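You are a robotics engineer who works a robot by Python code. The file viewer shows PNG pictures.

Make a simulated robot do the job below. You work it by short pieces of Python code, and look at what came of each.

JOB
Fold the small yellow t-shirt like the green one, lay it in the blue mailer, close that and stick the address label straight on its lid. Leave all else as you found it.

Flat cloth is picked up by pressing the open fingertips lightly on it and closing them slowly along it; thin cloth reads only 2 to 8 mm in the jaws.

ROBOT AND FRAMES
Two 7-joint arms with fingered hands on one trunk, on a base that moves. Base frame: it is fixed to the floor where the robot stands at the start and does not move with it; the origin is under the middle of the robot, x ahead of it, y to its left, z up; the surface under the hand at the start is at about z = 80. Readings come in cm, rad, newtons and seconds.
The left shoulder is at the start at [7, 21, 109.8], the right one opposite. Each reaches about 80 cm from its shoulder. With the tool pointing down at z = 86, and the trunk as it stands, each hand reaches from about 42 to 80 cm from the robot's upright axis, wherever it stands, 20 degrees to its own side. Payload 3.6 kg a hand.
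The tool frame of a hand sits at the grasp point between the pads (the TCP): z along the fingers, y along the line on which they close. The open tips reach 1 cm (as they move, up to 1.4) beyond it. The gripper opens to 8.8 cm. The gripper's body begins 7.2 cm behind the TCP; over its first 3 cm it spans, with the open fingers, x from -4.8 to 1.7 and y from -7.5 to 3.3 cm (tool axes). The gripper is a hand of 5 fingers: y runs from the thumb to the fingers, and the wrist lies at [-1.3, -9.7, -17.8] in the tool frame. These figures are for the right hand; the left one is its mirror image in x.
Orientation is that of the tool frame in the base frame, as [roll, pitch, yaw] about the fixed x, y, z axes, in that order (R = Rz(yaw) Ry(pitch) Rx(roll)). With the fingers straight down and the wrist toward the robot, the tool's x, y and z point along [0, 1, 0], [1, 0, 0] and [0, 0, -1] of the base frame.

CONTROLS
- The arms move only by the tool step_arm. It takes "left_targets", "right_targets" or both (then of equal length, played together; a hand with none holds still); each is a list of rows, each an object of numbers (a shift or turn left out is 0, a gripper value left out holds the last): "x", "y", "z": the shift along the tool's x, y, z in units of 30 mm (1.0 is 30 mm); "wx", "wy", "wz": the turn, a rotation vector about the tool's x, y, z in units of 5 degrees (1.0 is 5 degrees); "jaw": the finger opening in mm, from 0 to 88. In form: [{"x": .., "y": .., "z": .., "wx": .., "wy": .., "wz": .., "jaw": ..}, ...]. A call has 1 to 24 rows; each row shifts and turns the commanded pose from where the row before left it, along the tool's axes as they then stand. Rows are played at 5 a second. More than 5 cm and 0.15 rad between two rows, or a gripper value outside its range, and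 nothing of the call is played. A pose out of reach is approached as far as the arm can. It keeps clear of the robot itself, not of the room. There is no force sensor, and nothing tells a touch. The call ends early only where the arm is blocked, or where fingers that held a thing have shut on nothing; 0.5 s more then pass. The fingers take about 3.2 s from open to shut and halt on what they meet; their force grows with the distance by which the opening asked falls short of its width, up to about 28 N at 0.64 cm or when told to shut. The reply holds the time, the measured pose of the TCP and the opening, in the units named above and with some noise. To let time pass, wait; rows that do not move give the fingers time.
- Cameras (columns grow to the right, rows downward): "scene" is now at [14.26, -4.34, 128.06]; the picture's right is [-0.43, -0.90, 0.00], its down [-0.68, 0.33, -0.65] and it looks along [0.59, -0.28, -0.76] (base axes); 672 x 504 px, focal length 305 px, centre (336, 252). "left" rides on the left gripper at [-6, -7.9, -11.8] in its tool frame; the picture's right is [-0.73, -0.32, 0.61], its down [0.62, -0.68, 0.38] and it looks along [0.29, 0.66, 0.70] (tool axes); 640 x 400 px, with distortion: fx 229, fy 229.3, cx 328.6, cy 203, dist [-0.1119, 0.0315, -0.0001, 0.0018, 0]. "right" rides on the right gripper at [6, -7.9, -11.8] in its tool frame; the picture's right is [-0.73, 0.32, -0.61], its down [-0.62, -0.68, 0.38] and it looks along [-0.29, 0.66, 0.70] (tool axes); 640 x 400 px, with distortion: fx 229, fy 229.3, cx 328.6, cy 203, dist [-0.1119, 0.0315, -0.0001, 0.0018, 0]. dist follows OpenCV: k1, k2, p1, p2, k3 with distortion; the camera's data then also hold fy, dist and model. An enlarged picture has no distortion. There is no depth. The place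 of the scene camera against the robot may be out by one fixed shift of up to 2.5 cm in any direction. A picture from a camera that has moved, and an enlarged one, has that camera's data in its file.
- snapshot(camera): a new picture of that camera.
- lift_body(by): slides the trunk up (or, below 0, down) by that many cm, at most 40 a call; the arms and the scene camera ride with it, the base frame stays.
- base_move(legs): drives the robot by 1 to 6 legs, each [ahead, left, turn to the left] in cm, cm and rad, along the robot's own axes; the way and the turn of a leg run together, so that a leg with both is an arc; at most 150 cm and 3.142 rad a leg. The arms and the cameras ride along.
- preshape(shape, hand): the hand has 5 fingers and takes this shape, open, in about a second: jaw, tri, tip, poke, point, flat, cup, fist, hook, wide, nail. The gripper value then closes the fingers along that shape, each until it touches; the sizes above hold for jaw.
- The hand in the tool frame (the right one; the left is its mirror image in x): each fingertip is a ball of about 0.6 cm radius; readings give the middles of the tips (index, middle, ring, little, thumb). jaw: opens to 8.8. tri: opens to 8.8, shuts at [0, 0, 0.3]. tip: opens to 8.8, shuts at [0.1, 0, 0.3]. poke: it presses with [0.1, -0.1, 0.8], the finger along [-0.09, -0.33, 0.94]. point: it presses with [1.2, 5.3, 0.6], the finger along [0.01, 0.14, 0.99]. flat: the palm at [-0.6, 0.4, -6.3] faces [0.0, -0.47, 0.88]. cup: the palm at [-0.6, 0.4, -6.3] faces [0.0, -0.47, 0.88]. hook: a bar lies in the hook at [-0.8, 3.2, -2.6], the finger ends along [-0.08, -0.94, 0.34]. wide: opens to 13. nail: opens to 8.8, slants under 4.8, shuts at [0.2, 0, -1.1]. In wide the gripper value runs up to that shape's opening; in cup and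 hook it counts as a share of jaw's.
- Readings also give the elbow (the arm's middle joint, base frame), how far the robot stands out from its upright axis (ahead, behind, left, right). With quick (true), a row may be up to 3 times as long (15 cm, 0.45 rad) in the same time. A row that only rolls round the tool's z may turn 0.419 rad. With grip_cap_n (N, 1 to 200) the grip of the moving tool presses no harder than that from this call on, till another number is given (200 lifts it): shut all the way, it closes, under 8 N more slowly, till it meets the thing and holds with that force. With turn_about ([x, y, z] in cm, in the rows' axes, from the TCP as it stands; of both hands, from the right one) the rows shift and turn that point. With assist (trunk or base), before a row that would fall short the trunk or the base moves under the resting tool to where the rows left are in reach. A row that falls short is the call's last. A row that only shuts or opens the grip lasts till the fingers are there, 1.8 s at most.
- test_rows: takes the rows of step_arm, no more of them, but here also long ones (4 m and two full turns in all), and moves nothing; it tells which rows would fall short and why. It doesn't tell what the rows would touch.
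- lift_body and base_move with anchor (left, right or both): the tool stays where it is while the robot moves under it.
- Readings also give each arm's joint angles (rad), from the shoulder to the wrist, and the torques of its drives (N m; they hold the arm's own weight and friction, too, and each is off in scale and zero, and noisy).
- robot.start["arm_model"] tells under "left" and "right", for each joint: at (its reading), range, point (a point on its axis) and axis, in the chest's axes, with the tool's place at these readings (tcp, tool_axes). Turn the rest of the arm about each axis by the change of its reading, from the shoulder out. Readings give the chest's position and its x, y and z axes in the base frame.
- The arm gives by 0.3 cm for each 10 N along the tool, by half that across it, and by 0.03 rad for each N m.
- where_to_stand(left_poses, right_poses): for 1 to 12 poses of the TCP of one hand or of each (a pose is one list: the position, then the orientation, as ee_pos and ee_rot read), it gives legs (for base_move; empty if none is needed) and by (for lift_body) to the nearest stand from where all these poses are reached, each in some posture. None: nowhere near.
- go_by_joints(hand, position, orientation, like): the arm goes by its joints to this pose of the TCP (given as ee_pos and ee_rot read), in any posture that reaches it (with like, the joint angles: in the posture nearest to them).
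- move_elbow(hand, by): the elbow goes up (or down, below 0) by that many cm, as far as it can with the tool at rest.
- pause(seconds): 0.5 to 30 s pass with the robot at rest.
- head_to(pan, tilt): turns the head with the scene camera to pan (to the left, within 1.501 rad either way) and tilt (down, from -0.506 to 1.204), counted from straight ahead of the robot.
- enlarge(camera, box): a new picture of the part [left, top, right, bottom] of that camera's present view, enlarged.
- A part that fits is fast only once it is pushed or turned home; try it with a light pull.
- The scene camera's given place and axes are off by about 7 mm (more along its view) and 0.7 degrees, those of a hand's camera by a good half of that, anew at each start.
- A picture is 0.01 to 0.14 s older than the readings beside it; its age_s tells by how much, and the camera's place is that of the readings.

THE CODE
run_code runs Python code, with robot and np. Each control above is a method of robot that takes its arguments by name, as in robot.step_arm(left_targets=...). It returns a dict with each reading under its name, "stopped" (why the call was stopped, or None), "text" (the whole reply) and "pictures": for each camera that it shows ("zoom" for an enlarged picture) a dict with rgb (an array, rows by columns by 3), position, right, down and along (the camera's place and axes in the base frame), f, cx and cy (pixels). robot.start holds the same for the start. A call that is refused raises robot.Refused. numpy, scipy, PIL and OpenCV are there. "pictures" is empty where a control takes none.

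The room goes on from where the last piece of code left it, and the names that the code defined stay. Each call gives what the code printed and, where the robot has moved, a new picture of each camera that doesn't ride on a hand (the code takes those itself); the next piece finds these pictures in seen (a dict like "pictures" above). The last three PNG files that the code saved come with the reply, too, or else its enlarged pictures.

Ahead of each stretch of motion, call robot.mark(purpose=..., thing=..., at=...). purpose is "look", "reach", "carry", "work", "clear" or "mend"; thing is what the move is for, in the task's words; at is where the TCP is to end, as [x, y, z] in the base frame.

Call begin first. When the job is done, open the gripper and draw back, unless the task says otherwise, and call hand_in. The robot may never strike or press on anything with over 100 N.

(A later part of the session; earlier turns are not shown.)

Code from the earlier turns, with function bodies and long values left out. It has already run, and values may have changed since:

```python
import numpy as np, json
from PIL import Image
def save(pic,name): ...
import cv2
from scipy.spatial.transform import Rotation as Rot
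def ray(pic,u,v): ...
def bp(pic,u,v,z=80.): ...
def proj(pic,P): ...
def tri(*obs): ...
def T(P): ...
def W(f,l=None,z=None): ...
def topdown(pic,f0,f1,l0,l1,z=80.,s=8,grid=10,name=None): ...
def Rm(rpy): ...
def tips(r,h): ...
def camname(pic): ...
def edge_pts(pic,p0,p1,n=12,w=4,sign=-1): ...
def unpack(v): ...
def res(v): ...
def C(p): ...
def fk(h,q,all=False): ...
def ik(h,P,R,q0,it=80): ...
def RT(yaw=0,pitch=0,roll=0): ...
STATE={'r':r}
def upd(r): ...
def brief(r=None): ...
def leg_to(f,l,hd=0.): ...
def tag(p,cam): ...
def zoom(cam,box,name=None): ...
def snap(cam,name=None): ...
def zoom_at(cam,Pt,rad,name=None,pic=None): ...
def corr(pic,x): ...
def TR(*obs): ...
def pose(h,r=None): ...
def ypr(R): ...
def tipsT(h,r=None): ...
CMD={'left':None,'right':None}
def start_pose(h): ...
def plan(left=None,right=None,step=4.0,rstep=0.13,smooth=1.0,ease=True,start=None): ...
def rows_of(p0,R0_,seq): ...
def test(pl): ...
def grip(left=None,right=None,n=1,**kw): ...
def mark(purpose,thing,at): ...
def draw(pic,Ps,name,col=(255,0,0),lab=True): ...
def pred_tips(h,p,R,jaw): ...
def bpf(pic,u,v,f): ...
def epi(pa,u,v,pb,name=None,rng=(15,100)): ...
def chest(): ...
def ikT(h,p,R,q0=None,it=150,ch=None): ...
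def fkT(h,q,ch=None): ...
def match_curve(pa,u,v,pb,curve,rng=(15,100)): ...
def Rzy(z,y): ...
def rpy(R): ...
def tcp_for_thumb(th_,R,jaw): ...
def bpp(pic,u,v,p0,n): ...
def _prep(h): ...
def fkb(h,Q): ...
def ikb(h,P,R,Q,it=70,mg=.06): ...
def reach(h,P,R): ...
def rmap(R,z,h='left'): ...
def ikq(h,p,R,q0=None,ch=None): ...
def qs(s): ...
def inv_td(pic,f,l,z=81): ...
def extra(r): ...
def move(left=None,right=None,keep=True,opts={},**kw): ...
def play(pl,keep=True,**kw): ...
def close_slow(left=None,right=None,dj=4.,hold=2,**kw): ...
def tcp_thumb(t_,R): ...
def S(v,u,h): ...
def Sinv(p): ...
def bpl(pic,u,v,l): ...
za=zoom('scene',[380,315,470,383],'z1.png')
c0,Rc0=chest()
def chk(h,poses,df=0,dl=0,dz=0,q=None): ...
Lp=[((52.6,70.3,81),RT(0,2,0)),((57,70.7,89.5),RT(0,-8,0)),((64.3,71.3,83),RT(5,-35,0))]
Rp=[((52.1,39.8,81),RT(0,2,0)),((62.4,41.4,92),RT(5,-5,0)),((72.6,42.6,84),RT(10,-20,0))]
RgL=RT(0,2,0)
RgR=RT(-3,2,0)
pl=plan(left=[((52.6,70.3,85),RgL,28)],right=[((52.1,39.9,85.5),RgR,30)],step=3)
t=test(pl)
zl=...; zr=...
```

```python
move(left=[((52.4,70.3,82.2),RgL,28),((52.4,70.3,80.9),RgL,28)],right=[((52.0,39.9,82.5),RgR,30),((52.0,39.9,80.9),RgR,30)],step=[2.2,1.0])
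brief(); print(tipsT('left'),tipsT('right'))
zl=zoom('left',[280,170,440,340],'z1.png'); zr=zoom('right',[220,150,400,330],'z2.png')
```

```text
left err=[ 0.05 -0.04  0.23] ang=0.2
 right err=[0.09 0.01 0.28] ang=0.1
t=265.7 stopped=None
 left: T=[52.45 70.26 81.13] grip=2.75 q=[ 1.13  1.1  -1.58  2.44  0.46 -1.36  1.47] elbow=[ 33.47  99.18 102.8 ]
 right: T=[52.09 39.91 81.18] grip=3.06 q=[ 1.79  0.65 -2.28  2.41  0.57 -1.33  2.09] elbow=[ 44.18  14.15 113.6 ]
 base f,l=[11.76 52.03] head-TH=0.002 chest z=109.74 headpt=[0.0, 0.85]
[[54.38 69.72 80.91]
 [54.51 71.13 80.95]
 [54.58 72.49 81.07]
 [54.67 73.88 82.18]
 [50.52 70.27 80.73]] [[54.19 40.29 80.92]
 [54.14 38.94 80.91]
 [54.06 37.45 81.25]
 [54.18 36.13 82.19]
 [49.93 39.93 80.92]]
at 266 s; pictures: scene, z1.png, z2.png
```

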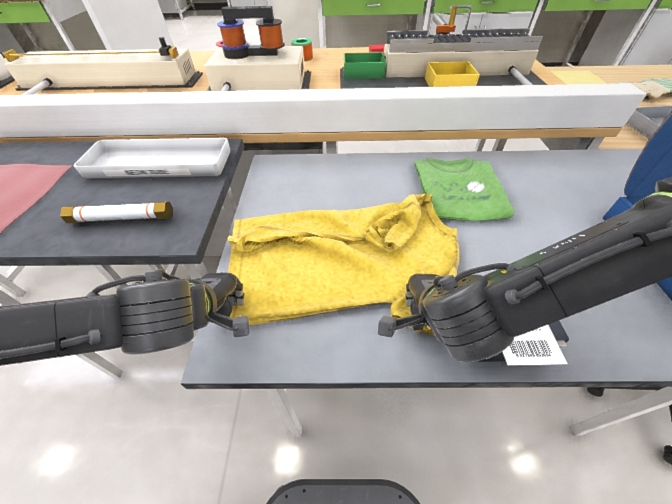

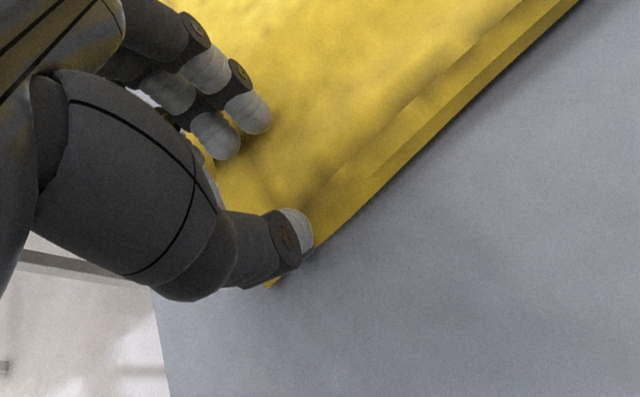

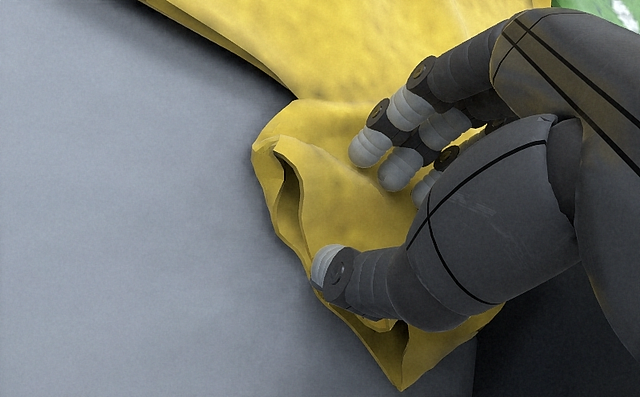

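```python
pl=plan(left=[((53.3,70.3,80.9),RgL,0)],right=[((52.8,39.9,80.9),RgR,0)],step=0.12,smooth=0.5)
play(pl); r=grip(left=0,right=0,n=2)
print(r['left_fingertips'],r['right_fingertips']); brief()
zl=zoom('left',[280,170,440,340],'z1.png'); zr=zoom('right',[220,150,400,330],'z2.png')
```

```text
left err=[0.09 0.01 0.18] ang=0.2
 right err=[0.13 0.03 0.19] ang=0.2
grip 0.67 0.04 None
[[-0.55, 1.11, 0.32], [0.82, 0.86, 0.29], [2.32, 0.53, 0.03], [3.57, 0.64, -0.94], [-0.35, -0.08, -0.06]] [[0.53, 0.81, 0.22], [-1.02, 0.43, 0.27], [-2.32, 0.06, 0.19], [-3.58, 0.3, -0.94], [0.15, 0.13, -0.08]]
t=269.2 stopped=None
 left: T=[53.39 70.31 81.09] grip=0.67 q=[ 1.14  1.09 -1.57  2.41  0.47 -1.34  1.45] elbow=[ 33.68  98.95 102.8 ]
 right: T=[52.94 39.95 81.14] grip=0.04 q=[ 1.79  0.65 -2.27  2.39  0.57 -1.32  2.07] elbow=[ 44.18  14.15 113.6 ]
 base f,l=[11.76 52.03] head-TH=0.002 chest z=109.71 headpt=[0.0, 0.85]
at 269 s; pictures: scene, z1.png, z2.png
```

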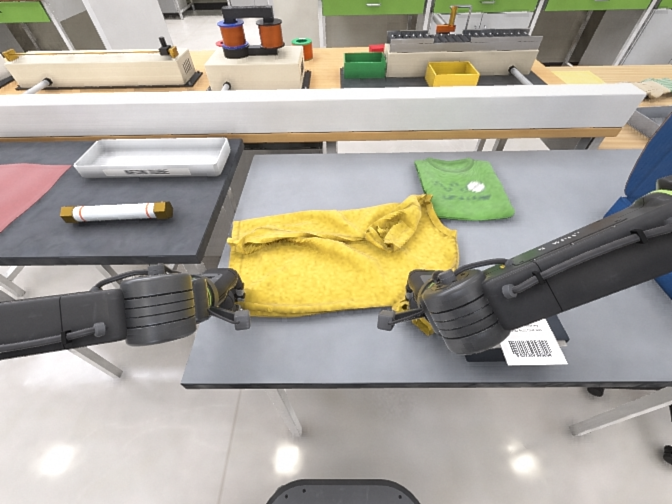

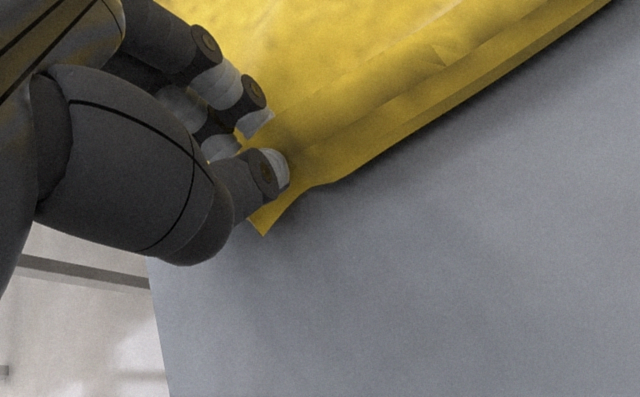

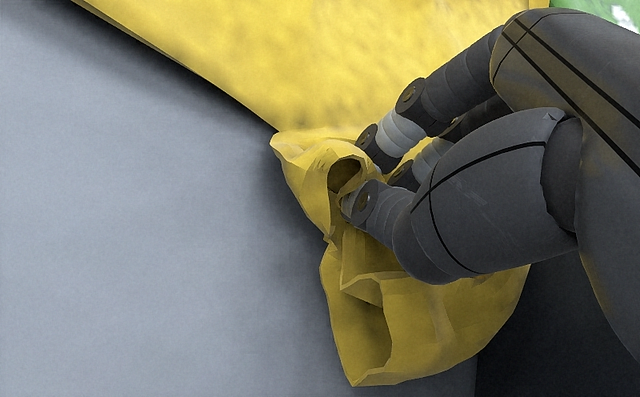

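```python
mark('work','yellow t-shirt',(72.6,42.6,84))
pl=plan(left=[((54.3,70.4,85),RT(0,2,0),0),((57.5,70.7,90.5),RT(2,-3,0),0)],right=[((55,40.3,86.5),RT(0,3,0),0),((62,41.2,94),RT(5,0,0),0)],step=[1.8,2.2])
t=test(pl); print(t['text'][:100])
play(pl); brief(); print(STATE['r']['left_fingertips'],STATE['r']['right_fingertips'])
zs=zoom('scene',[190,160,490,385],'z1.png'); pl_=snap('left','l.png'); pr_=snap('right','r.png')
```

```text
every row is in reach
left fingertips at the last pose, as now bent (base frame): [[83.0, 38.5, 89.9], [83.3, 39.9, 89.9], [83.6, 41.4, 90.2], [84.2, 42.6, 91.2], [82.0, 39.3, 90.4]]
right fingertips at the last pose, as now bent (base frame): [[74.6, 11.0, 93.4], [73.7, 9.6, 93.5], [73.0, 8.6, 93.6], [72.7, 7.3, 94.7], [73.8, 10.9, 93.8]]
every row is in reach
left fingertips at the last pose, as now bent (base frame): [[83.0, 38.5, 89.9
 left err=[ 0.11 -0.   -0.05] ang=0.2
 right err=[0.17 0.05 0.  ] ang=0.3
t=271.9 stopped=None
 left: T=[57.61 70.7  90.45] grip=0.27 q=[ 1.58  1.05 -1.62  2.29  0.97 -1.38  1.34] elbow=[ 36.35  98.22 109.8 ]
 right: T=[62.17 41.25 94.  ] grip=0.0 q=[ 2.12  0.67 -2.13  2.1   1.16 -1.04  1.49] elbow=[ 41.31  13.91 121.8 ]
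 base f,l=[11.76 52.03] head-TH=0.002 chest z=109.76 headpt=[0.0, 0.85]
[[-0.48, 1.24, 0.41], [0.83, 0.66, 0.26], [2.32, 0.21, -0.01], [3.64, 0.4, -0.97], [-0.18, -0.12, 0.02]] [[0.59, 0.79, 0.42], [-1.09, 0.28, 0.18], [-2.3, 0.02, 0.04], [-3.68, 0.05, -1.09], [0.15, 0.13, -0.08]]
at 272 s; pictures: scene, z1.png, l.png, r.png
```

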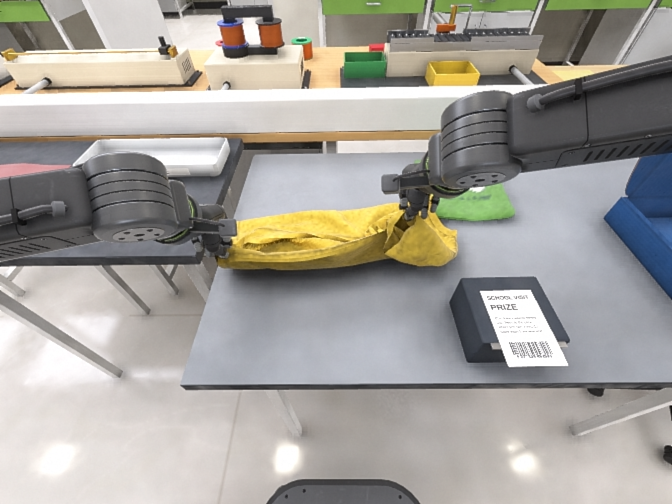

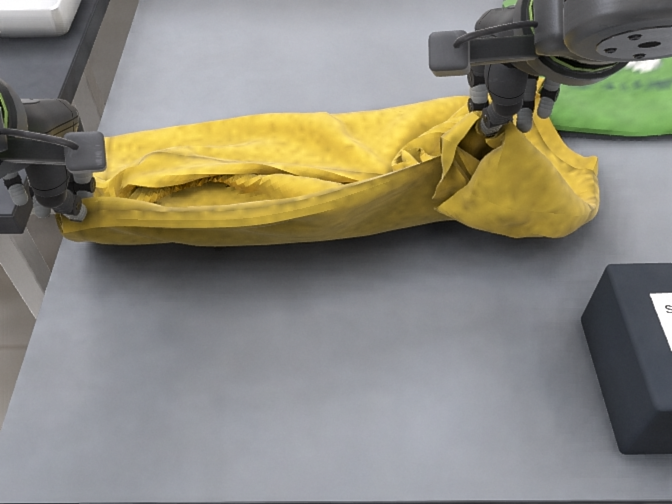

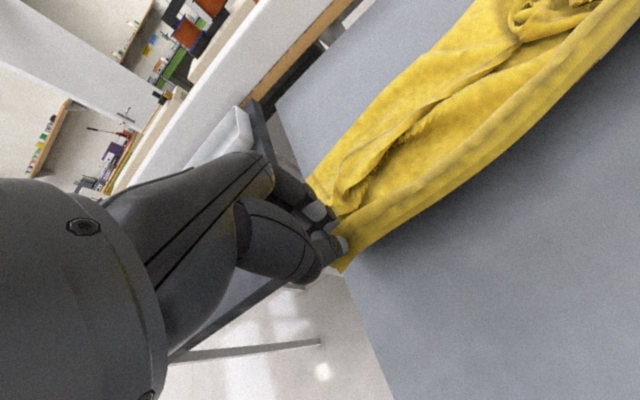

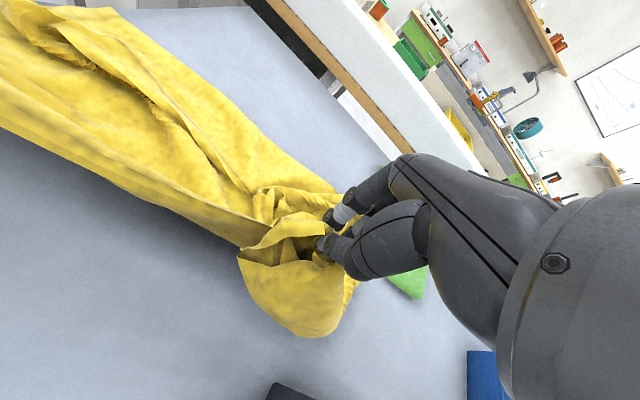

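```python
for (u,v) in [(75,240),(200,245),(330,240),(430,224),(500,236),(560,238),(598,205)]:
    print((u,v),[T(bp(C(zs),u,v,z)) for z in (81.5,84)])
print('rim low',TR((zs,437,210),(pr_,237,257)))
print('rim 2',TR((zs,480,155),(pr_,299,262)))
for (u,v) in [(105,137),(300,113),(400,107),(470,96)]: print('far',T(bp(C(zs),u,v,81.5)))
zr=zoom('right',[200,170,400,350],'z2.png'); za=zoom('scene',[375,185,475,275],'z1.png')
```

```text
(75, 240) [array([62.01, 74.42, 81.5 ]), array([60.05, 73.18, 84.  ])]
(200, 245) [array([61.39, 63.68, 81.5 ]), array([59.46, 63.04, 84.  ])]
(330, 240) [array([61.82, 52.75, 81.5 ]), array([59.87, 52.71, 84.  ])]
(430, 224) [array([63.48, 44.2 , 81.5 ]), array([61.43, 44.63, 84.  ])]
(500, 236) [array([62.12, 38.45, 81.5 ]), array([60.15, 39.2 , 84.  ])]
(560, 238) [array([61.86, 33.49, 81.5 ]), array([59.91, 34.51, 84.  ])]
(598, 205) [array([65.47, 29.42, 81.5 ]), array([63.32, 30.66, 84.  ])]
rim low (array([60.33, 44.56, 87.04]), [0.07, 0.07])
rim 2 (array([60.66, 41.98, 92.62]), [0.03, 0.03])
far [74.68 74.63 81.5 ]
far [77.88 55.79 81.5 ]
far [78.62 45.79 81.5 ]
far [80.19 38.6  81.5 ]
at 272 s; pictures: z2.png, z1.png
```

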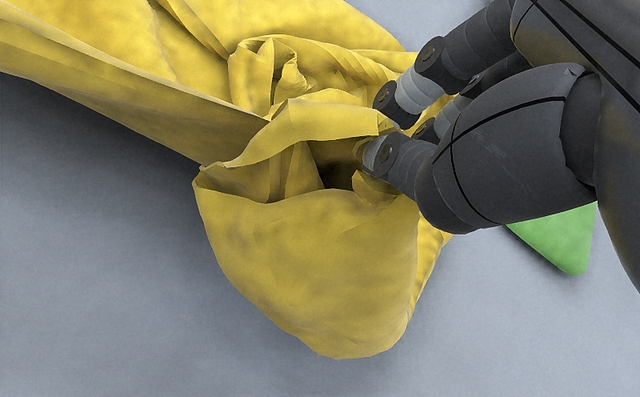

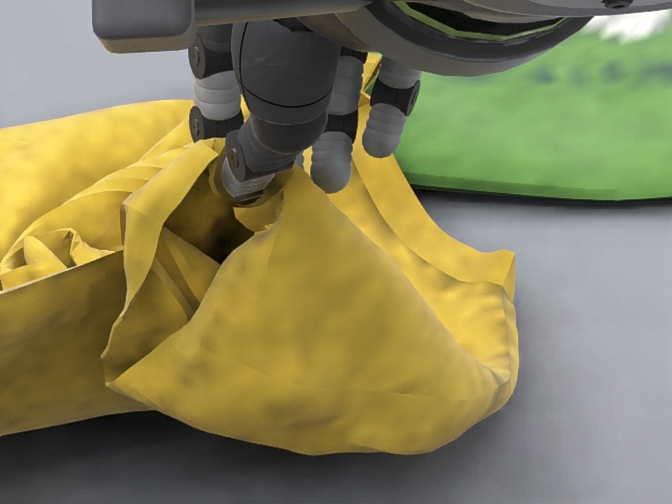

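```python
Lw=[((56.2,70.6,88.8),RT(2,-5,0),0),((59.3,70.9,87.6),RT(3,-22,0),0),((62,71.1,85.3),RT(5,-33,0),0),((63.4,71.3,83.0),RT(5,-37,0),0)]
Rw=[((60.8,41.2,92.5),RT(5,-2,0),0),((66,41.8,91.2),RT(7,-12,0),0),((70.5,42.4,88.3),RT(9,-19,0),0),((73,42.7,85.3),RT(10,-21,0),0)]
pl=plan(left=Lw,right=Rw,step=1.8)
t=test(pl); print(t['text'][:100])
if 'every row is in reach' in t['text']:
    play(pl); brief()
    zs=zoom('scene',[190,160,490,385],'z1.png'); pl_=snap('left','l.png')
    im=topdown(C(zs),45,95,20,80,z=81.5,s=14,grid=5,name='td.png')
```

```text
every row is in reach
left fingertips at the last pose, as now bent (base frame): [[88.2, 36.9, 81.9], [88.4, 38.1, 82.2], [88.7, 39.7, 82.8], [89.8, 40.6, 83.5], [87.6, 37.3, 83.0]]
right fingertips at the last pose, as now bent (base frame): [[85.0, 8.0, 84.6], [84.1, 6.4, 85.0], [83.6, 5.3, 85.2], [83.7, 3.9, 86.2], [84.4, 7.6, 85.3]]
every row is in reach
left fingertips at the last pose, as now bent (base frame): [[88.2, 36.9, 81.9
 left err=[ 0.12  0.01 -0.08] ang=0.2
 right err=[ 0.15  0.   -0.12] ang=0.2
t=275.3 stopped=None
 left: T=[63.52 71.31 82.92] grip=0.25 q=[ 1.73  0.67 -2.02  1.49  1.73 -1.23  0.86] elbow=[ 44.26  89.89 112.4 ]
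 right: T=[73.15 42.7  85.18] grip=0.0 q=[ 1.75  0.33 -2.04  1.19  1.72 -1.03  0.67] elbow=[ 48.29  23.49 113.6 ]
 base f,l=[11.76 52.03] head-TH=0.002 chest z=109.67 headpt=[0.0, 0.85]
at 275 s; pictures: scene, z1.png, l.png, td.png
```

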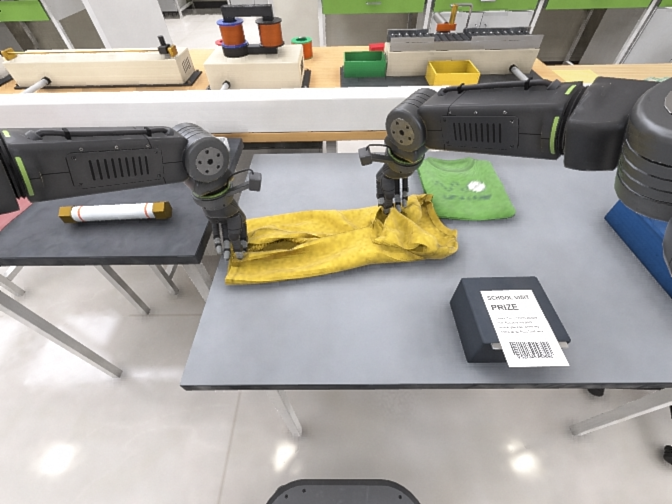

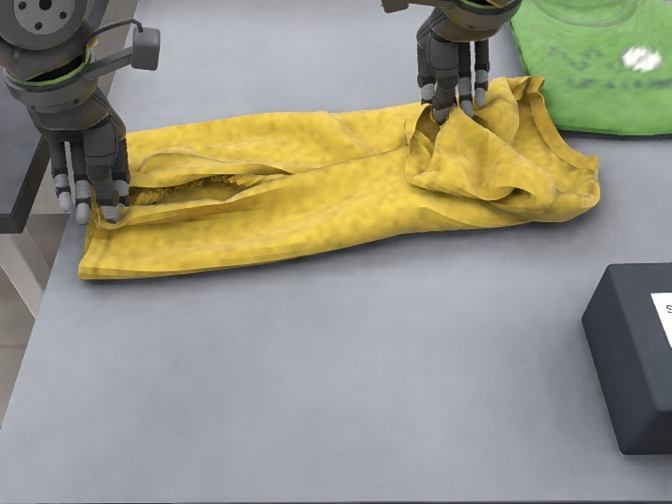

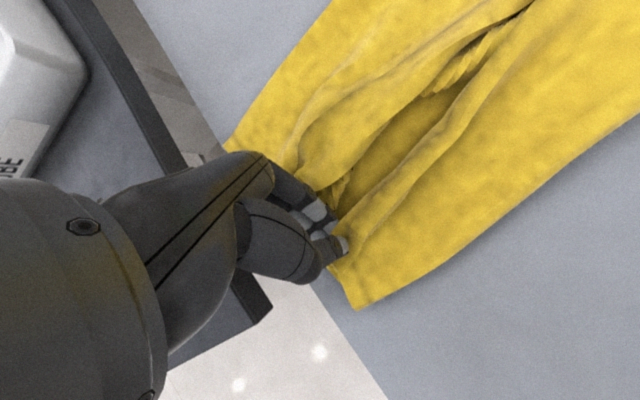

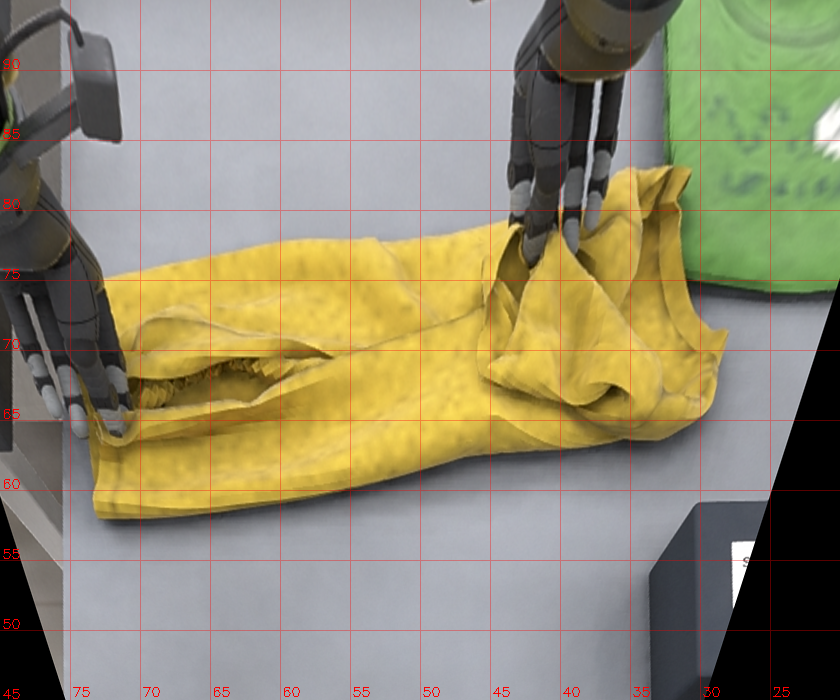

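```python
RL=CMD['left'][1]; RR=CMD['right'][1]
mark('clear','yellow t-shirt',(70,33,96))
pl=plan(left=[((63.2,71.3,83.7),RL,24),((63.5,71.3,87.5),RT(3,-28,0),30),((64,64,97),RT(-25,0,0),30)],
        right=[((72.8,42.7,85.3),RR,24),((72.5,42,89.5),RT(15,-15,0),30),((67,29,97),RT(35,0,0),30)],step=[0.12,2,3.5])
t=test(pl); print(t['text'][:100])
if 'every row is in reach' in t['text']:
    play(pl); brief()
    zs=zoom('scene',[205,170,475,372],'z1.png'); pl_=snap('left','l.png'); pr_=snap('right','r.png')
```

```text
every row is in reach
left fingertips at the last pose, as now bent (base frame): [[85.5, 29.4, 96.6], [86.2, 30.5, 96.7], [87.0, 32.0, 97.0], [88.2, 32.7, 98.0], [84.8, 30.6, 97.0]]
right fingertips at the last pose, as now bent (base frame): [[73.7, -1.6, 96.7], [73.4, -3.3, 96.9], [73.3, -4.6, 97.0], [73.7, -5.8, 98.1], [73.2, -2.2, 97.2]]
every row is in reach
left fingertips at the last pose, as now bent (base frame): [[85.5, 29.4, 96.6
 left err=[ 0.12 -0.03 -0.14] ang=0.3
 right err=[ 0.17 -0.09 -0.1 ] ang=0.4
t=280.1 stopped=None
 left: T=[64.12 63.97 96.86] grip=2.79 q=[ 1.97  0.83 -1.9   1.99  1.34 -0.97  0.84] elbow=[ 40.    93.74 117.8 ]
 right: T=[67.17 28.91 96.9 ] grip=2.86 q=[ 2.01  1.03 -1.98  1.78  1.72 -0.86  0.11] elbow=[ 35.44   5.95 116.2 ]
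 base f,l=[11.76 52.03] head-TH=0.002 chest z=109.65 headpt=[0.0, 0.85]
at 280 s; pictures: scene, z1.png, l.png, r.png
```

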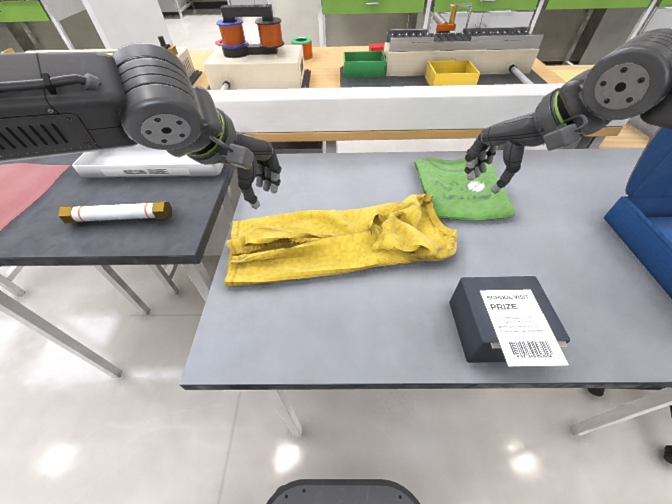

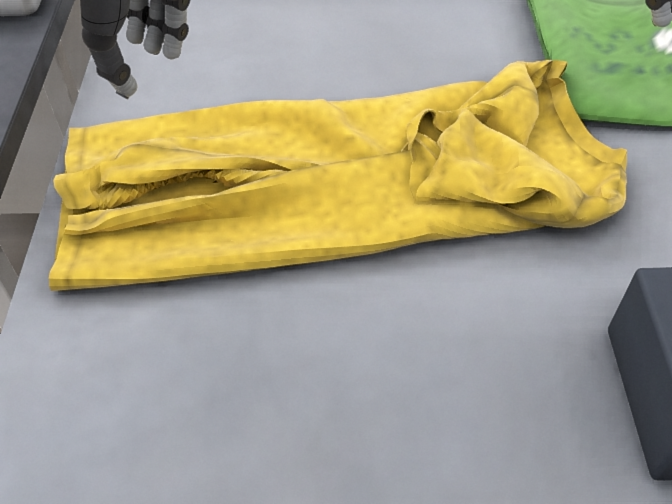

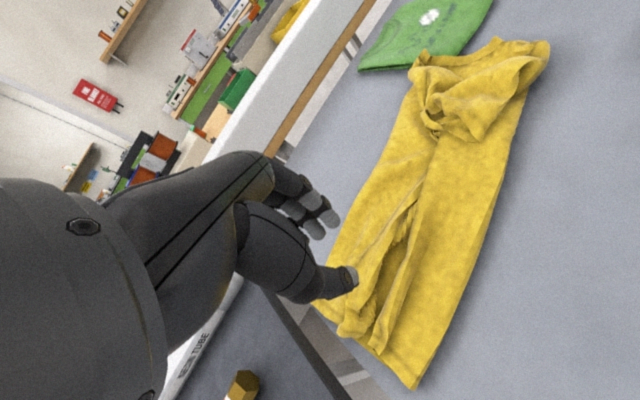

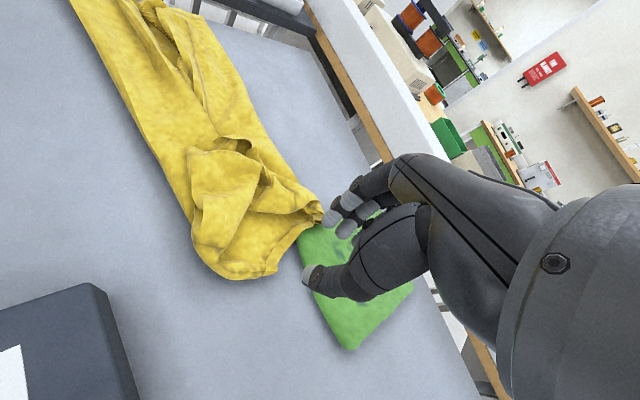

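```python
za=zoom('scene',[365,185,470,270],'z1.png'); zr=zoom('right',[175,125,345,295],'z2.png'); zl=zoom('left',[395,25,565,150],'z3.png')
```

```text
at 280 s; pictures: z1.png, z2.png, z3.png
```

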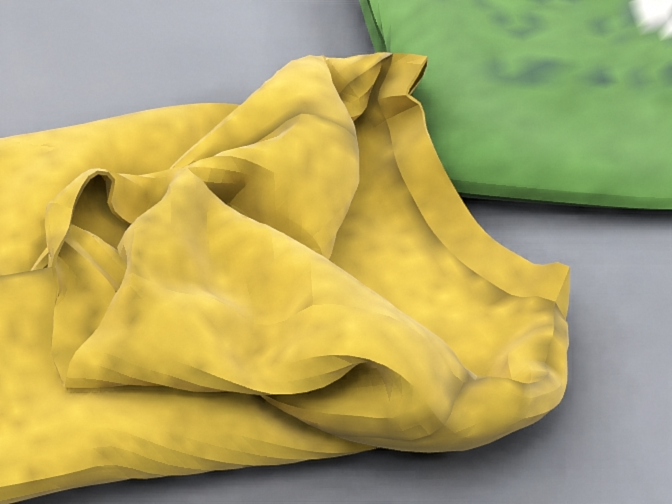

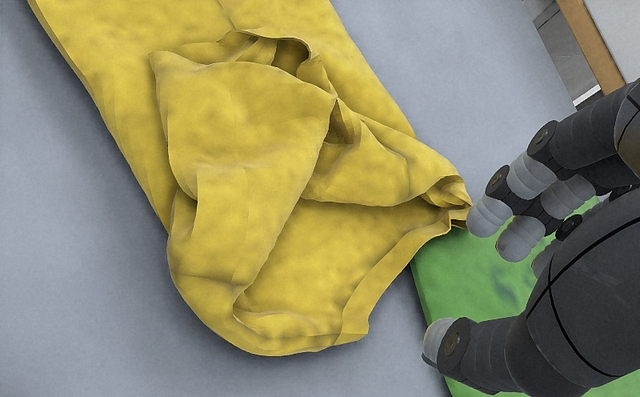

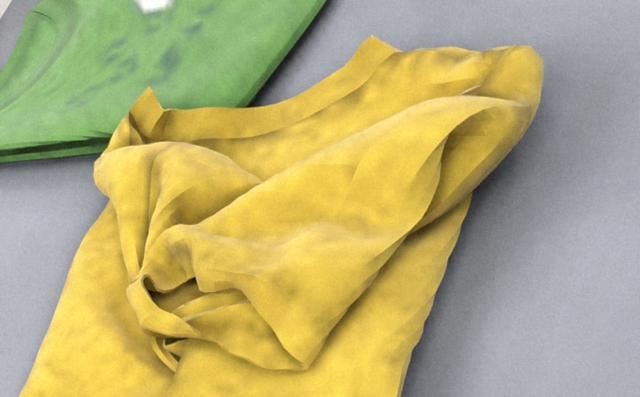

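```python
P_={'near collar tip':((za,570,265),(zl,372,36),(zr,368,333)),
'near collar base':((za,556,302),(zl,402,52),(zr,338,338)),
'far collar tip':((za,427,58),(zl,150,87)),
'far collar kink':((za,410,95),(zl,163,109),(zr,449,226)),
'far peak':((za,322,56),(zr,445,175)),
'far sh edge':((za,390,54),(zl,130,112)),
'near sh crease':((za,473,378),(zr,236,302)),
'sleeve top':((za,186,166),(zr,333,97),(zl,190,226)),
'cuff low':((za,68,386),(zr,150,54),(zl,305,368)),
'cuff rim':((za,100,171),(zr,305,40),(zl,130,290)),
'pocket':((za,357,360),(zr,197,172),(zl,445,142)),
'far sleeve edge':((za,328,260),(zr,300,198),(zl,262,182)),
}
for k,v in P_.items(): print(k,TR(*v))
for (u,v) in [(566,340),(564,400),(520,425),(460,450),(380,448)]: print((u,v),match_curve(za,u,v,zr,[(340,345),(300,352),(265,356),(235,345),(200,320),(175,285),(168,240)],rng=(40,80)))
for (u,v) in [(428,130),(460,195),(500,245)]: print('collar',(u,v),match_curve(za,u,v,zr,[(449,230),(420,245),(400,275),(375,305),(368,333)],rng=(40,80)))
im=topdown(C(zs),50,95,20,80,z=81.3,s=14,grid=5,name='td.png')
```

```text
near collar tip (array([70.75, 28.29, 82.08]), [0.06, 0.04, 0.05])
near collar base (array([69.39, 28.84, 81.49]), [0.13, 0.04, 0.12])
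far collar tip (array([79.54, 31.82, 84.16]), [0.05, 0.05])
far collar kink (array([78.6 , 32.37, 83.08]), [0.06, 0.23, 0.28])
far peak (array([79.2 , 35.62, 84.14]), [0.33, 0.33])
far sh edge (array([80.21, 32.98, 83.82]), [0.04, 0.04])
near sh crease (array([65.1 , 32.62, 82.36]), [0.3, 0.3])
sleeve top (array([72.34, 41.43, 85.07]), [0.31, 0.22, 0.43])
cuff low (array([65.11, 46.04, 82.46]), [0.09, 0.1, 0.13])
cuff rim (array([72.42, 44.92, 85.19]), [0.39, 0.25, 0.36])
pocket (array([64.09, 37.79, 85.15]), [0.55, 0.45, 0.16])
far sleeve edge (array([70.67, 36.8 , 82.38]), [0.21, 0.82, 0.77])
(566, 340) (array([68.24, 28.7 , 81.  ]), array([317.44, 348.95]), np.float64(0.1))
(564, 400) (array([65.63, 29.39, 80.91]), array([265., 356.]), np.float64(2.7))
(520, 425) (array([68.13, 29.15, 76.63]), array([285.64, 353.64]), np.float64(0.2))
(460, 450) (array([73.38, 28.33, 68.74]), array([320.51, 348.41]), np.float64(0.2))
(380, 448) (array([63.19, 36.03, 81.48]), array([169.26, 248.08]), np.float64(0.1))
collar (428, 130) (array([77.14, 31.96, 82.71]), array([435.62, 236.92]), np.float64(0.4))
collar (460, 195) (array([74.97, 30.97, 81.49]), array([405.13, 267.31]), np.float64(0.2))
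collar (500, 245) (array([72.94, 29.85, 80.92]), array([381.41, 297.31]), np.float64(0.2))
at 280 s; pictures: td.png
```

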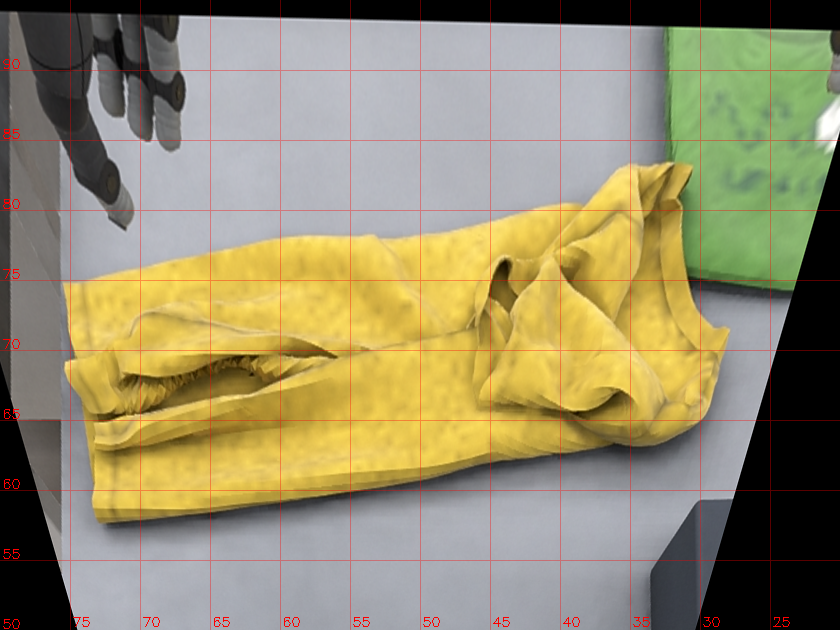

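```python
def Rx(a): return Rot.from_euler('x',a,degrees=True).as_matrix()
U2=np.array([.14,-.99,0]); V2=np.array([.99,.14,0]); O2=np.array([66.55,74.35,0])
def S2(u,v,z): return O2+u*U2+v*V2+np.array([0,0,z])
RL0=RT(-30,5,-25); RR0=RT(50,2,0)
path=[(43,87.5,7.9,0),(39,95,8.3,0),(31,99,8.4,-5),(22,98,8.4,-12),(13,93,8.4,-20),(6,85.5,8.4,-25)]
Lp=[((79.8,34.4,83.0),RL0)]+[(S2(u,w,z),Rx(a*0.3)@RL0) for u,z,w,a in path]
Rp=[((65.6,30.7,81.2),RR0)]+[(S2(u,-w,z),Rx(a)@RR0) for u,z,w,a in path]
c0,Rc0=chest(); b=T([*STATE['r']['robot x, y, heading'][:2],0]); print(c0,b)
for fb,lb in [(16.5,45),(16.5,48)]:
    print(fb,lb); chk('left',Lp,fb-b[0],lb-b[1]); chk('right',Rp,fb-b[0],lb-b[1])
def handpts(h,p,R):
    s=1 if h=='right' else -1
    P=[(x*s,y,z) for x in(-4.8,-1.5,1.7) for y,z in [(3.3,-7.2),(2.5,-10),(-7.5,-8.5),(-2,-10.2),(-4,-14),(-9,-14)]]+[(x*s,y,z) for x in (-4.2,1.2) for y,z in[(1,0),(2.8,-3.5)]]+[(0,-4.5,-3.5)]
    P+=[(6*s+a,-7.9+b_,-11.8+c) for a,b_,c in np.vstack([np.eye(3),-np.eye(3)])*2]
    return np.array(p)+np.array(P)@R.T
for (a,Ra_),(b_,Rb_) in zip(Lp,Rp):
    A=handpts('left',a,Ra_);B=handpts('right',b_,Rb_); print(np.linalg.norm(A[:,None]-B[None],axis=2).min().round(1),'min z over neighbour',A[(A[:,1]>77.5)&(A[:,0]>61)][:,2].min() if ((A[:,1]>77.5)&(A[:,0]>61)).any() else None)
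```

```text
[ 11.96  51.96 109.65] [11.76 52.03  0.  ]
16.5 45
left [79.8 34.4 83. ] e 0.0 q [ 1.42  0.12 -1.73  0.96  1.76 -0.51  0.32] el [ 53.77  66.82 104.45]
left [80.4 32.9 87.5] e 0.0 q [ 1.49  0.08 -1.71  0.93  1.78 -0.58  0.35] el [ 54.09  65.64 106.8 ]
left [80.2 36.9 95. ] e 0.0 q [ 1.63  0.23 -1.68  1.1   1.82 -0.69  0.39] el [ 53.91  70.13 111.07]
left [79.2 44.8 99. ] e 0.0 q [ 1.68  0.47 -1.63  1.29  1.88 -0.75  0.33] el [ 51.9   77.38 112.5 ]
left [77.9 53.7 98. ] e 0.0 q [ 1.61  0.71 -1.57  1.41  1.97 -0.78  0.16] el [ 48.44  83.92 110.71]
left [76.7 62.7 93. ] e 0.0 q [ 1.45  0.91 -1.49  1.4   2.12 -0.8  -0.14] el [ 44.47  88.35 107.24]
left [75.7 69.6 85.5] e 0.0 q [ 1.23  0.97 -1.4   1.26  2.29 -0.83 -0.49] el [ 42.18  89.65 103.56]
right [65.6 30.7 81.2] e 0.0 q [ 1.72  0.93 -2.12  1.96  1.27 -0.47  0.32] el [ 43.89   0.92 111.07]
right [64.7 30.7 87.5] e 0.0 q [ 1.87  0.98 -2.09  2.05  1.42 -0.59  0.26] el [ 42.17  -0.17 113.87]
right [63.8 34.6 95. ] e 0.0 q [ 2.01  0.91 -2.    2.1   1.54 -0.73  0.36] el [ 42.94   1.37 117.42]
right [62.6 42.5 99. ] e 0.0 q [ 2.1   0.62 -1.92  2.05  1.55 -0.85  0.6 ] el [ 46.91   8.29 122.07]
right [61.3 51.4 98. ] e 0.0 q [ 2.1   0.26 -1.89  1.88  1.55 -0.94  0.77] el [ 50.13  18.72 124.17]
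right [60.1 60.3 93. ] e 0.0 q [ 2.02 -0.13 -1.92  1.58  1.56 -1.03  0.81] el [ 50.96  30.61 121.81]
right [59.1 67.2 85.5] e 0.51 q [ 1.53 -0.34 -1.69  1.25  1.14 -1.35  0.7 ] el [ 51.33  36.98 108.19]
16.5 48
left [79.8 34.4 83. ] e 0.0 q [ 1.4   0.02 -1.71  0.86  1.74 -0.53  0.32] el [ 53.63  66.81 104.03]
left [80.4 32.9 87.5] e 0.0 q [ 1.47 -0.02 -1.68  0.82  1.77 -0.6   0.34] el [ 53.84  65.48 106.35]
left [80.2 36.9 95. ] e 0.0 q [ 1.62  0.14 -1.66  1.02  1.79 -0.69  0.42] el [ 54.17  70.41 110.79]
left [79.2 44.8 99. ] e 0.0 q [ 1.67  0.4  -1.62  1.25  1.84 -0.74  0.39] el [ 52.67  78.24 112.49]
left [77.9 53.7 98. ] e 0.0 q [ 1.61  0.65 -1.57  1.41  1.91 -0.75  0.24] el [ 49.48  85.38 110.8 ]
left [76.7 62.7 93. ] e 0.0 q [ 1.45  0.86 -1.49  1.44  2.05 -0.75 -0.05] el [ 45.42  90.41 107.21]
left [75.7 69.6 85.5] e 0.0 q [ 1.23  0.94 -1.41  1.32  2.23 -0.77 -0.4 ] el [ 42.72  92.15 103.35]
right [65.6 30.7 81.2] e 0.0 q [ 1.72  1.01 -2.12  1.95  1.39 -0.47  0.14] el [ 42.     2.35 110.82]
right [64.7 30.7 87.5] e 0.0 q [ 1.86  1.07 -2.08  2.04  1.51 -0.61  0.1 ] el [ 40.12   1.25 113.12]
right [63.8 34.6 95. ] e 0.0 q [ 2.    1.   -1.99  2.1   1.59 -0.75  0.24] el [ 40.98   2.51 116.41]
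right [62.6 42.5 99. ] e 0.0 q [ 2.1   0.72 -1.93  2.08  1.57 -0.86  0.52] el [ 45.44   8.74 121.26]
right [61.3 51.4 98. ] e 0.0 q [ 2.11  0.36 -1.91  1.95  1.54 -0.94  0.74] el [ 49.48  18.81 124.  ]
right [60.1 60.3 93. ] e 0.0 q [ 2.03 -0.03 -1.93  1.69  1.53 -1.02  0.83] el [ 51.26  30.77 122.35]
right [59.1 67.2 85.5] e 0.0 q [ 1.84 -0.34 -1.99  1.37  1.48 -1.08  0.82] el [ 50.73  39.76 116.04]
7.5 min z over neighbour None
6.7 min z over neighbour None
7.2 min z over neighbour None
7.1 min z over neighbour None
6.4 min z over neighbour None
5.7 min z over neighbour None
5.2 min z over neighbour 89.03930479712893
at 280 s; pictures: none, as the robot has not moved
```

```python
mark('reach','yellow t-shirt',(79.8,34.4,83))
r=upd(robot.base_move(legs=[leg_to(16.4,47.5)])); CMD.update(left=None,right=None); brief()
pl=plan(left=[((77,42,94),RT(-30,5,-18),34),((79.8,35.2,88),RL0,34)],right=[((66,28,91),RT(46,2,0),36),((65.6,30.7,86),RR0,36)],step=[4,2.5])
t=test(pl); print(t['text'][:300])
if 'every row is in reach' in t['text']:
    play(pl); brief()
    zl=zoom('left',[260,130,520,390],'z1.png'); zr=zoom('right',[150,130,410,390],'z2.png')
```

```text
t=281.8 stopped=None
 left: T=[68.74 59.34 96.96] grip=2.79 q=[ 1.98  0.83 -1.89  1.99  1.35 -0.97  0.84] elbow=[ 44.72  89.11 117.8 ]
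 right: T=[71.73 24.24 97.  ] grip=2.86 q=[ 2.01  1.03 -1.98  1.78  1.71 -0.86  0.11] elbow=[ 40.03   1.37 116.2 ]
 base f,l=[16.65 47.64] head-TH=-0.001 chest z=109.65 headpt=[0.0, 0.85]
every row is in reach
left fingertips at the last pose, as now bent (base frame): [[88.0, -4.2, 88.1], [89.1, -3.6, 87.6], [90.2, -2.8, 87.2], [91.5, -2.1, 87.6], [86.0, -0.6, 87.6]]
right fingertips at the last pose, as now bent (base frame): [[74.2, 1.2, 85.8], [74.8, -0.1, 85.8], [75.4, -1.3, 86.1], [76.1, -2.5, 87.1], [70.5, -1.1, 85.6]]
every row is in reach
left fingertips at the last pose, as now bent (base frame): [[88.0, -4.2, 88.1], [89.1, -3.6, 87.6], [90.2, -2.8, 87.2], [91.5, -2.1, 87.6], [86.0, -0.6, 87.6]]
right fingertips at the last pose, as now bent (base frame): [[74.2, 1.2, 85.8], [74.8, -0.1, 85.8], [75.4, -1.3, 86.
 left err=[ 0.1  -0.02 -0.03] ang=0.2
 right err=[ 0.03 -0.1  -0.06] ang=0.2
t=285.1 stopped=None
 left: T=[79.9  35.18 87.97] grip=3.2 q=[ 1.49  0.11 -1.67  1.    1.68 -0.6   0.43] elbow=[ 53.99  68.94 106.8 ]
 right: T=[65.63 30.6  85.94] grip=3.44 q=[ 1.81  1.03 -2.07  2.    1.48 -0.58  0.12] elbow=[ 41.01   1.39 112.6 ]
 base f,l=[16.65 47.64] head-TH=-0.001 chest z=109.62 headpt=[0.0, 0.85]
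at 285 s; pictures: scene, z1.png, z2.png
```

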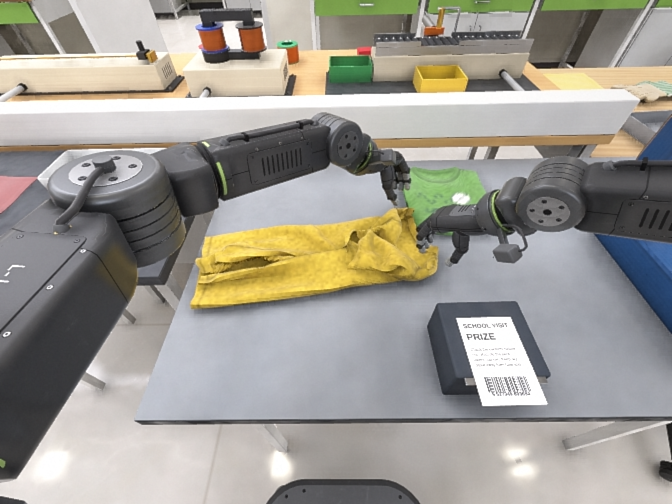

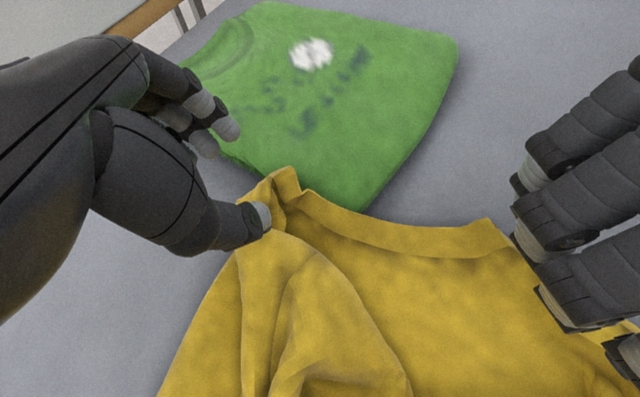

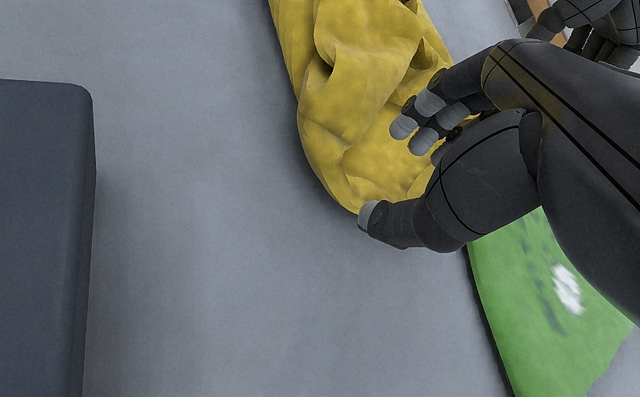

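```python
zs=zoom('scene',[360,195,460,295])
tl=pred_tips('left',np.array([79.8,34.5,83.0]),RL0,34); tr=pred_tips('right',np.array([65.6,30.7,81.2]),RR0,36)
print(tl,tr)
def dots(pic,pts,name):
    im=np.ascontiguousarray(np.asarray(pic['rgb']).astype(np.uint8)).copy()
    for i,p in enumerate(pts):
        u,v=proj(C(pic),W(*p))[0]; cv2.circle(im,(int(u),int(v)),5,(255,0,0),-1); cv2.putText(im,str(i),(int(u)+5,int(v)-5),0,.5,(255,0,0),1)
    Image.fromarray(im).save(name)
zl=zoom('left',[330,190,450,310]); zr=zoom('right',[240,170,400,300])
dots(zl,tl,'z1.png'); dots(zr,tr,'z2.png'); dots(zs,np.vstack([tl,tr]),'z3.png')
```

```text
[[81.49 32.83 83.09]
 [82.17 33.9  82.51]
 [82.9  35.12 82.23]
 [77.77 35.52 82.53]] [[66.77 32.87 80.93]
 [67.84 31.97 80.93]
 [68.9  31.06 81.28]
 [64.06 28.87 80.82]]
at 285 s; pictures: z1.png, z2.png, z3.png
```

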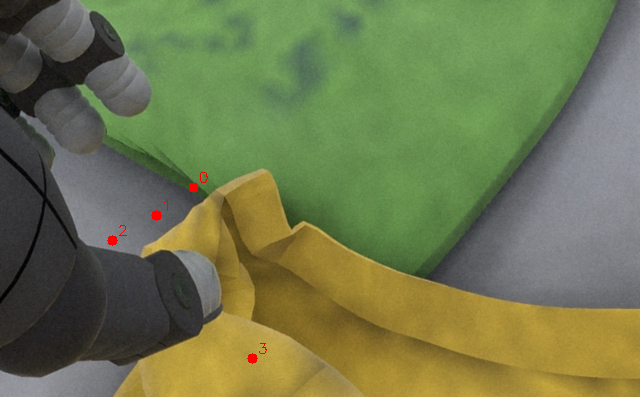

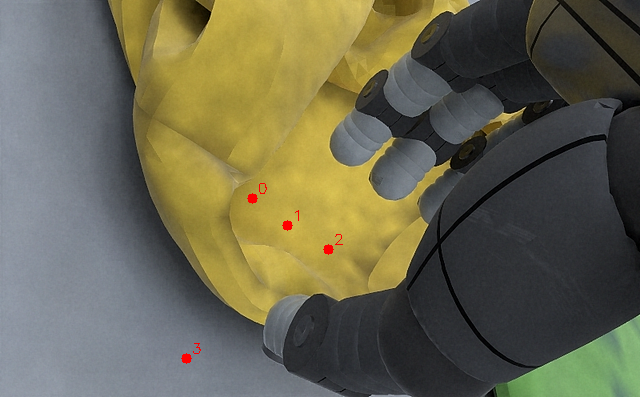

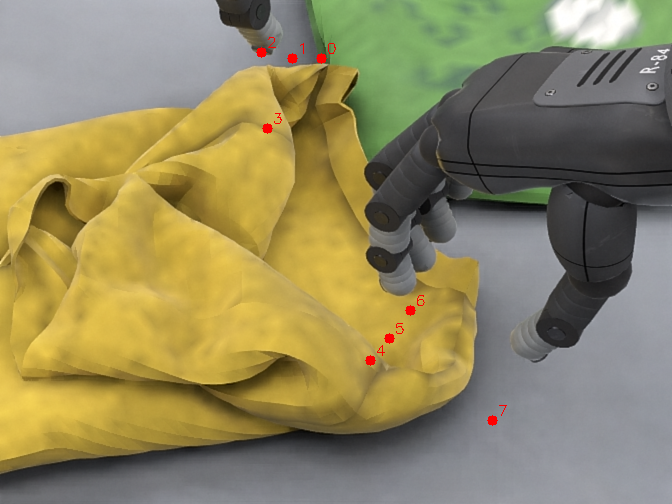

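```python
move(left=[((79.9,34.8,84.5),RL0,34),((79.9,34.7,83.0),RL0,34)],right=[((65.6,30.8,82.6),RR0,36),((65.6,30.8,81.05),RR0,36)],step=[2.2,1.1])
zl=zoom('left',[280,170,440,340],'z1.png')
close_slow(left=0,right=0); brief()
zl2=zoom('left',[280,170,440,340],'z2.png'); zr=zoom('right',[220,150,400,330],'z3.png')
```

```text
left err=[ 0.1  -0.03  0.02] ang=0.2
 right err=[ 0.05 -0.09  0.08] ang=0.2
closed None [('left', 0.0, [[-0.58, 0.25, 0.22], [0.88, 0.22, 0.32], [2.22, -0.24, -0.02], [3.58, 0.0, -1.02], [0.12, 0.38, 0.1]]), ('right', 0.47, [[0.65, 1.11, 0.42], [-0.77, 0.85, 0.15], [-2.41, 0.4, 0.1], [-3.6, 0.51, -0.97], [0.15, 0.22, -0.12]])]
t=290.7 stopped=None
 left: T=[80.03 34.65 82.98] grip=0.0 q=[ 1.38  0.06 -1.65  0.9   1.67 -0.55  0.34] elbow=[ 53.51  67.39 103.6 ]
 right: T=[65.69 30.71 81.14] grip=0.47 q=[ 1.69  1.   -2.08  1.96  1.36 -0.49  0.17] elbow=[ 42.05   1.99 110.5 ]
 base f,l=[16.65 47.64] head-TH=-0.001 chest z=109.62 headpt=[0.0, 0.85]
at 291 s; pictures: scene, z1.png, z2.png, z3.png
```

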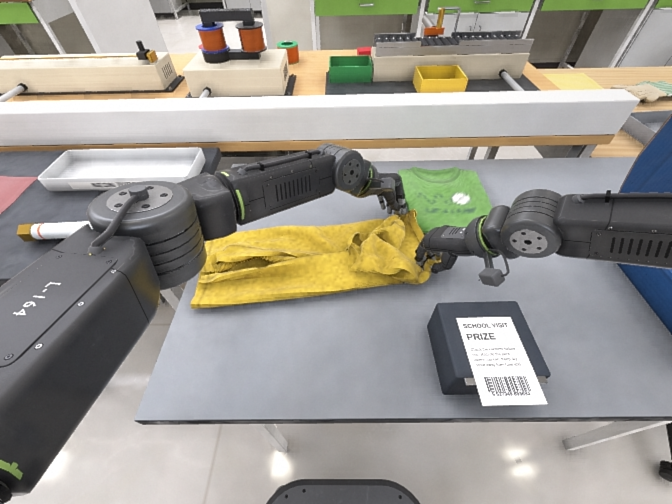

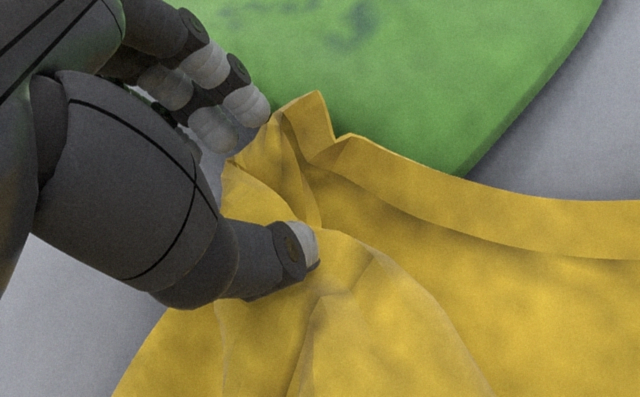

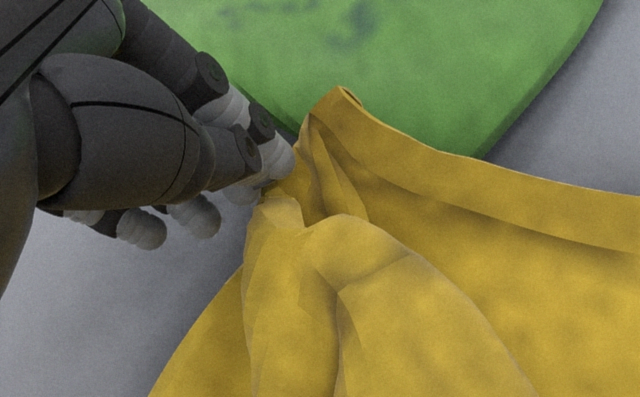

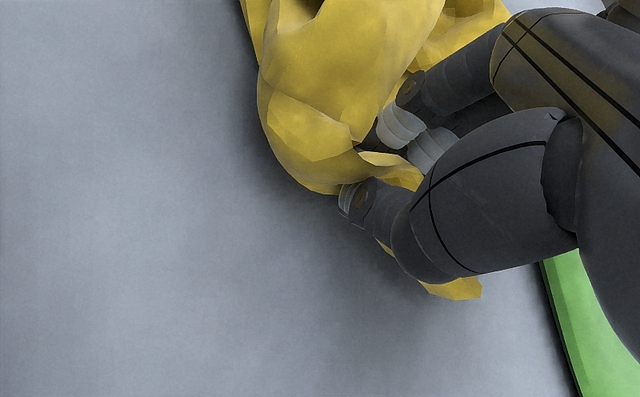

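```python
mark('mend','yellow t-shirt',(79.4,35.6,81.5))
move(left=[((79.5,35.5,84.3),RL0,36)],step=0.25)
zl=zoom('left',[280,170,440,340]); zs=zoom('scene',[360,195,460,295])
tl=pred_tips('left',np.array([79.2,35.6,81.5]),RL0,36); print(tl)
dots(zl,tl,'z1.png'); dots(zs,tl,'z2.png')
```

```text
left err=[ 0.11 -0.02  0.02] ang=0.3
[[80.98 33.88 81.6 ]
 [81.66 34.95 81.01]
 [82.39 36.17 80.74]
 [77.09 36.67 81.02]]
at 293 s; pictures: scene, z1.png, z2.png
```

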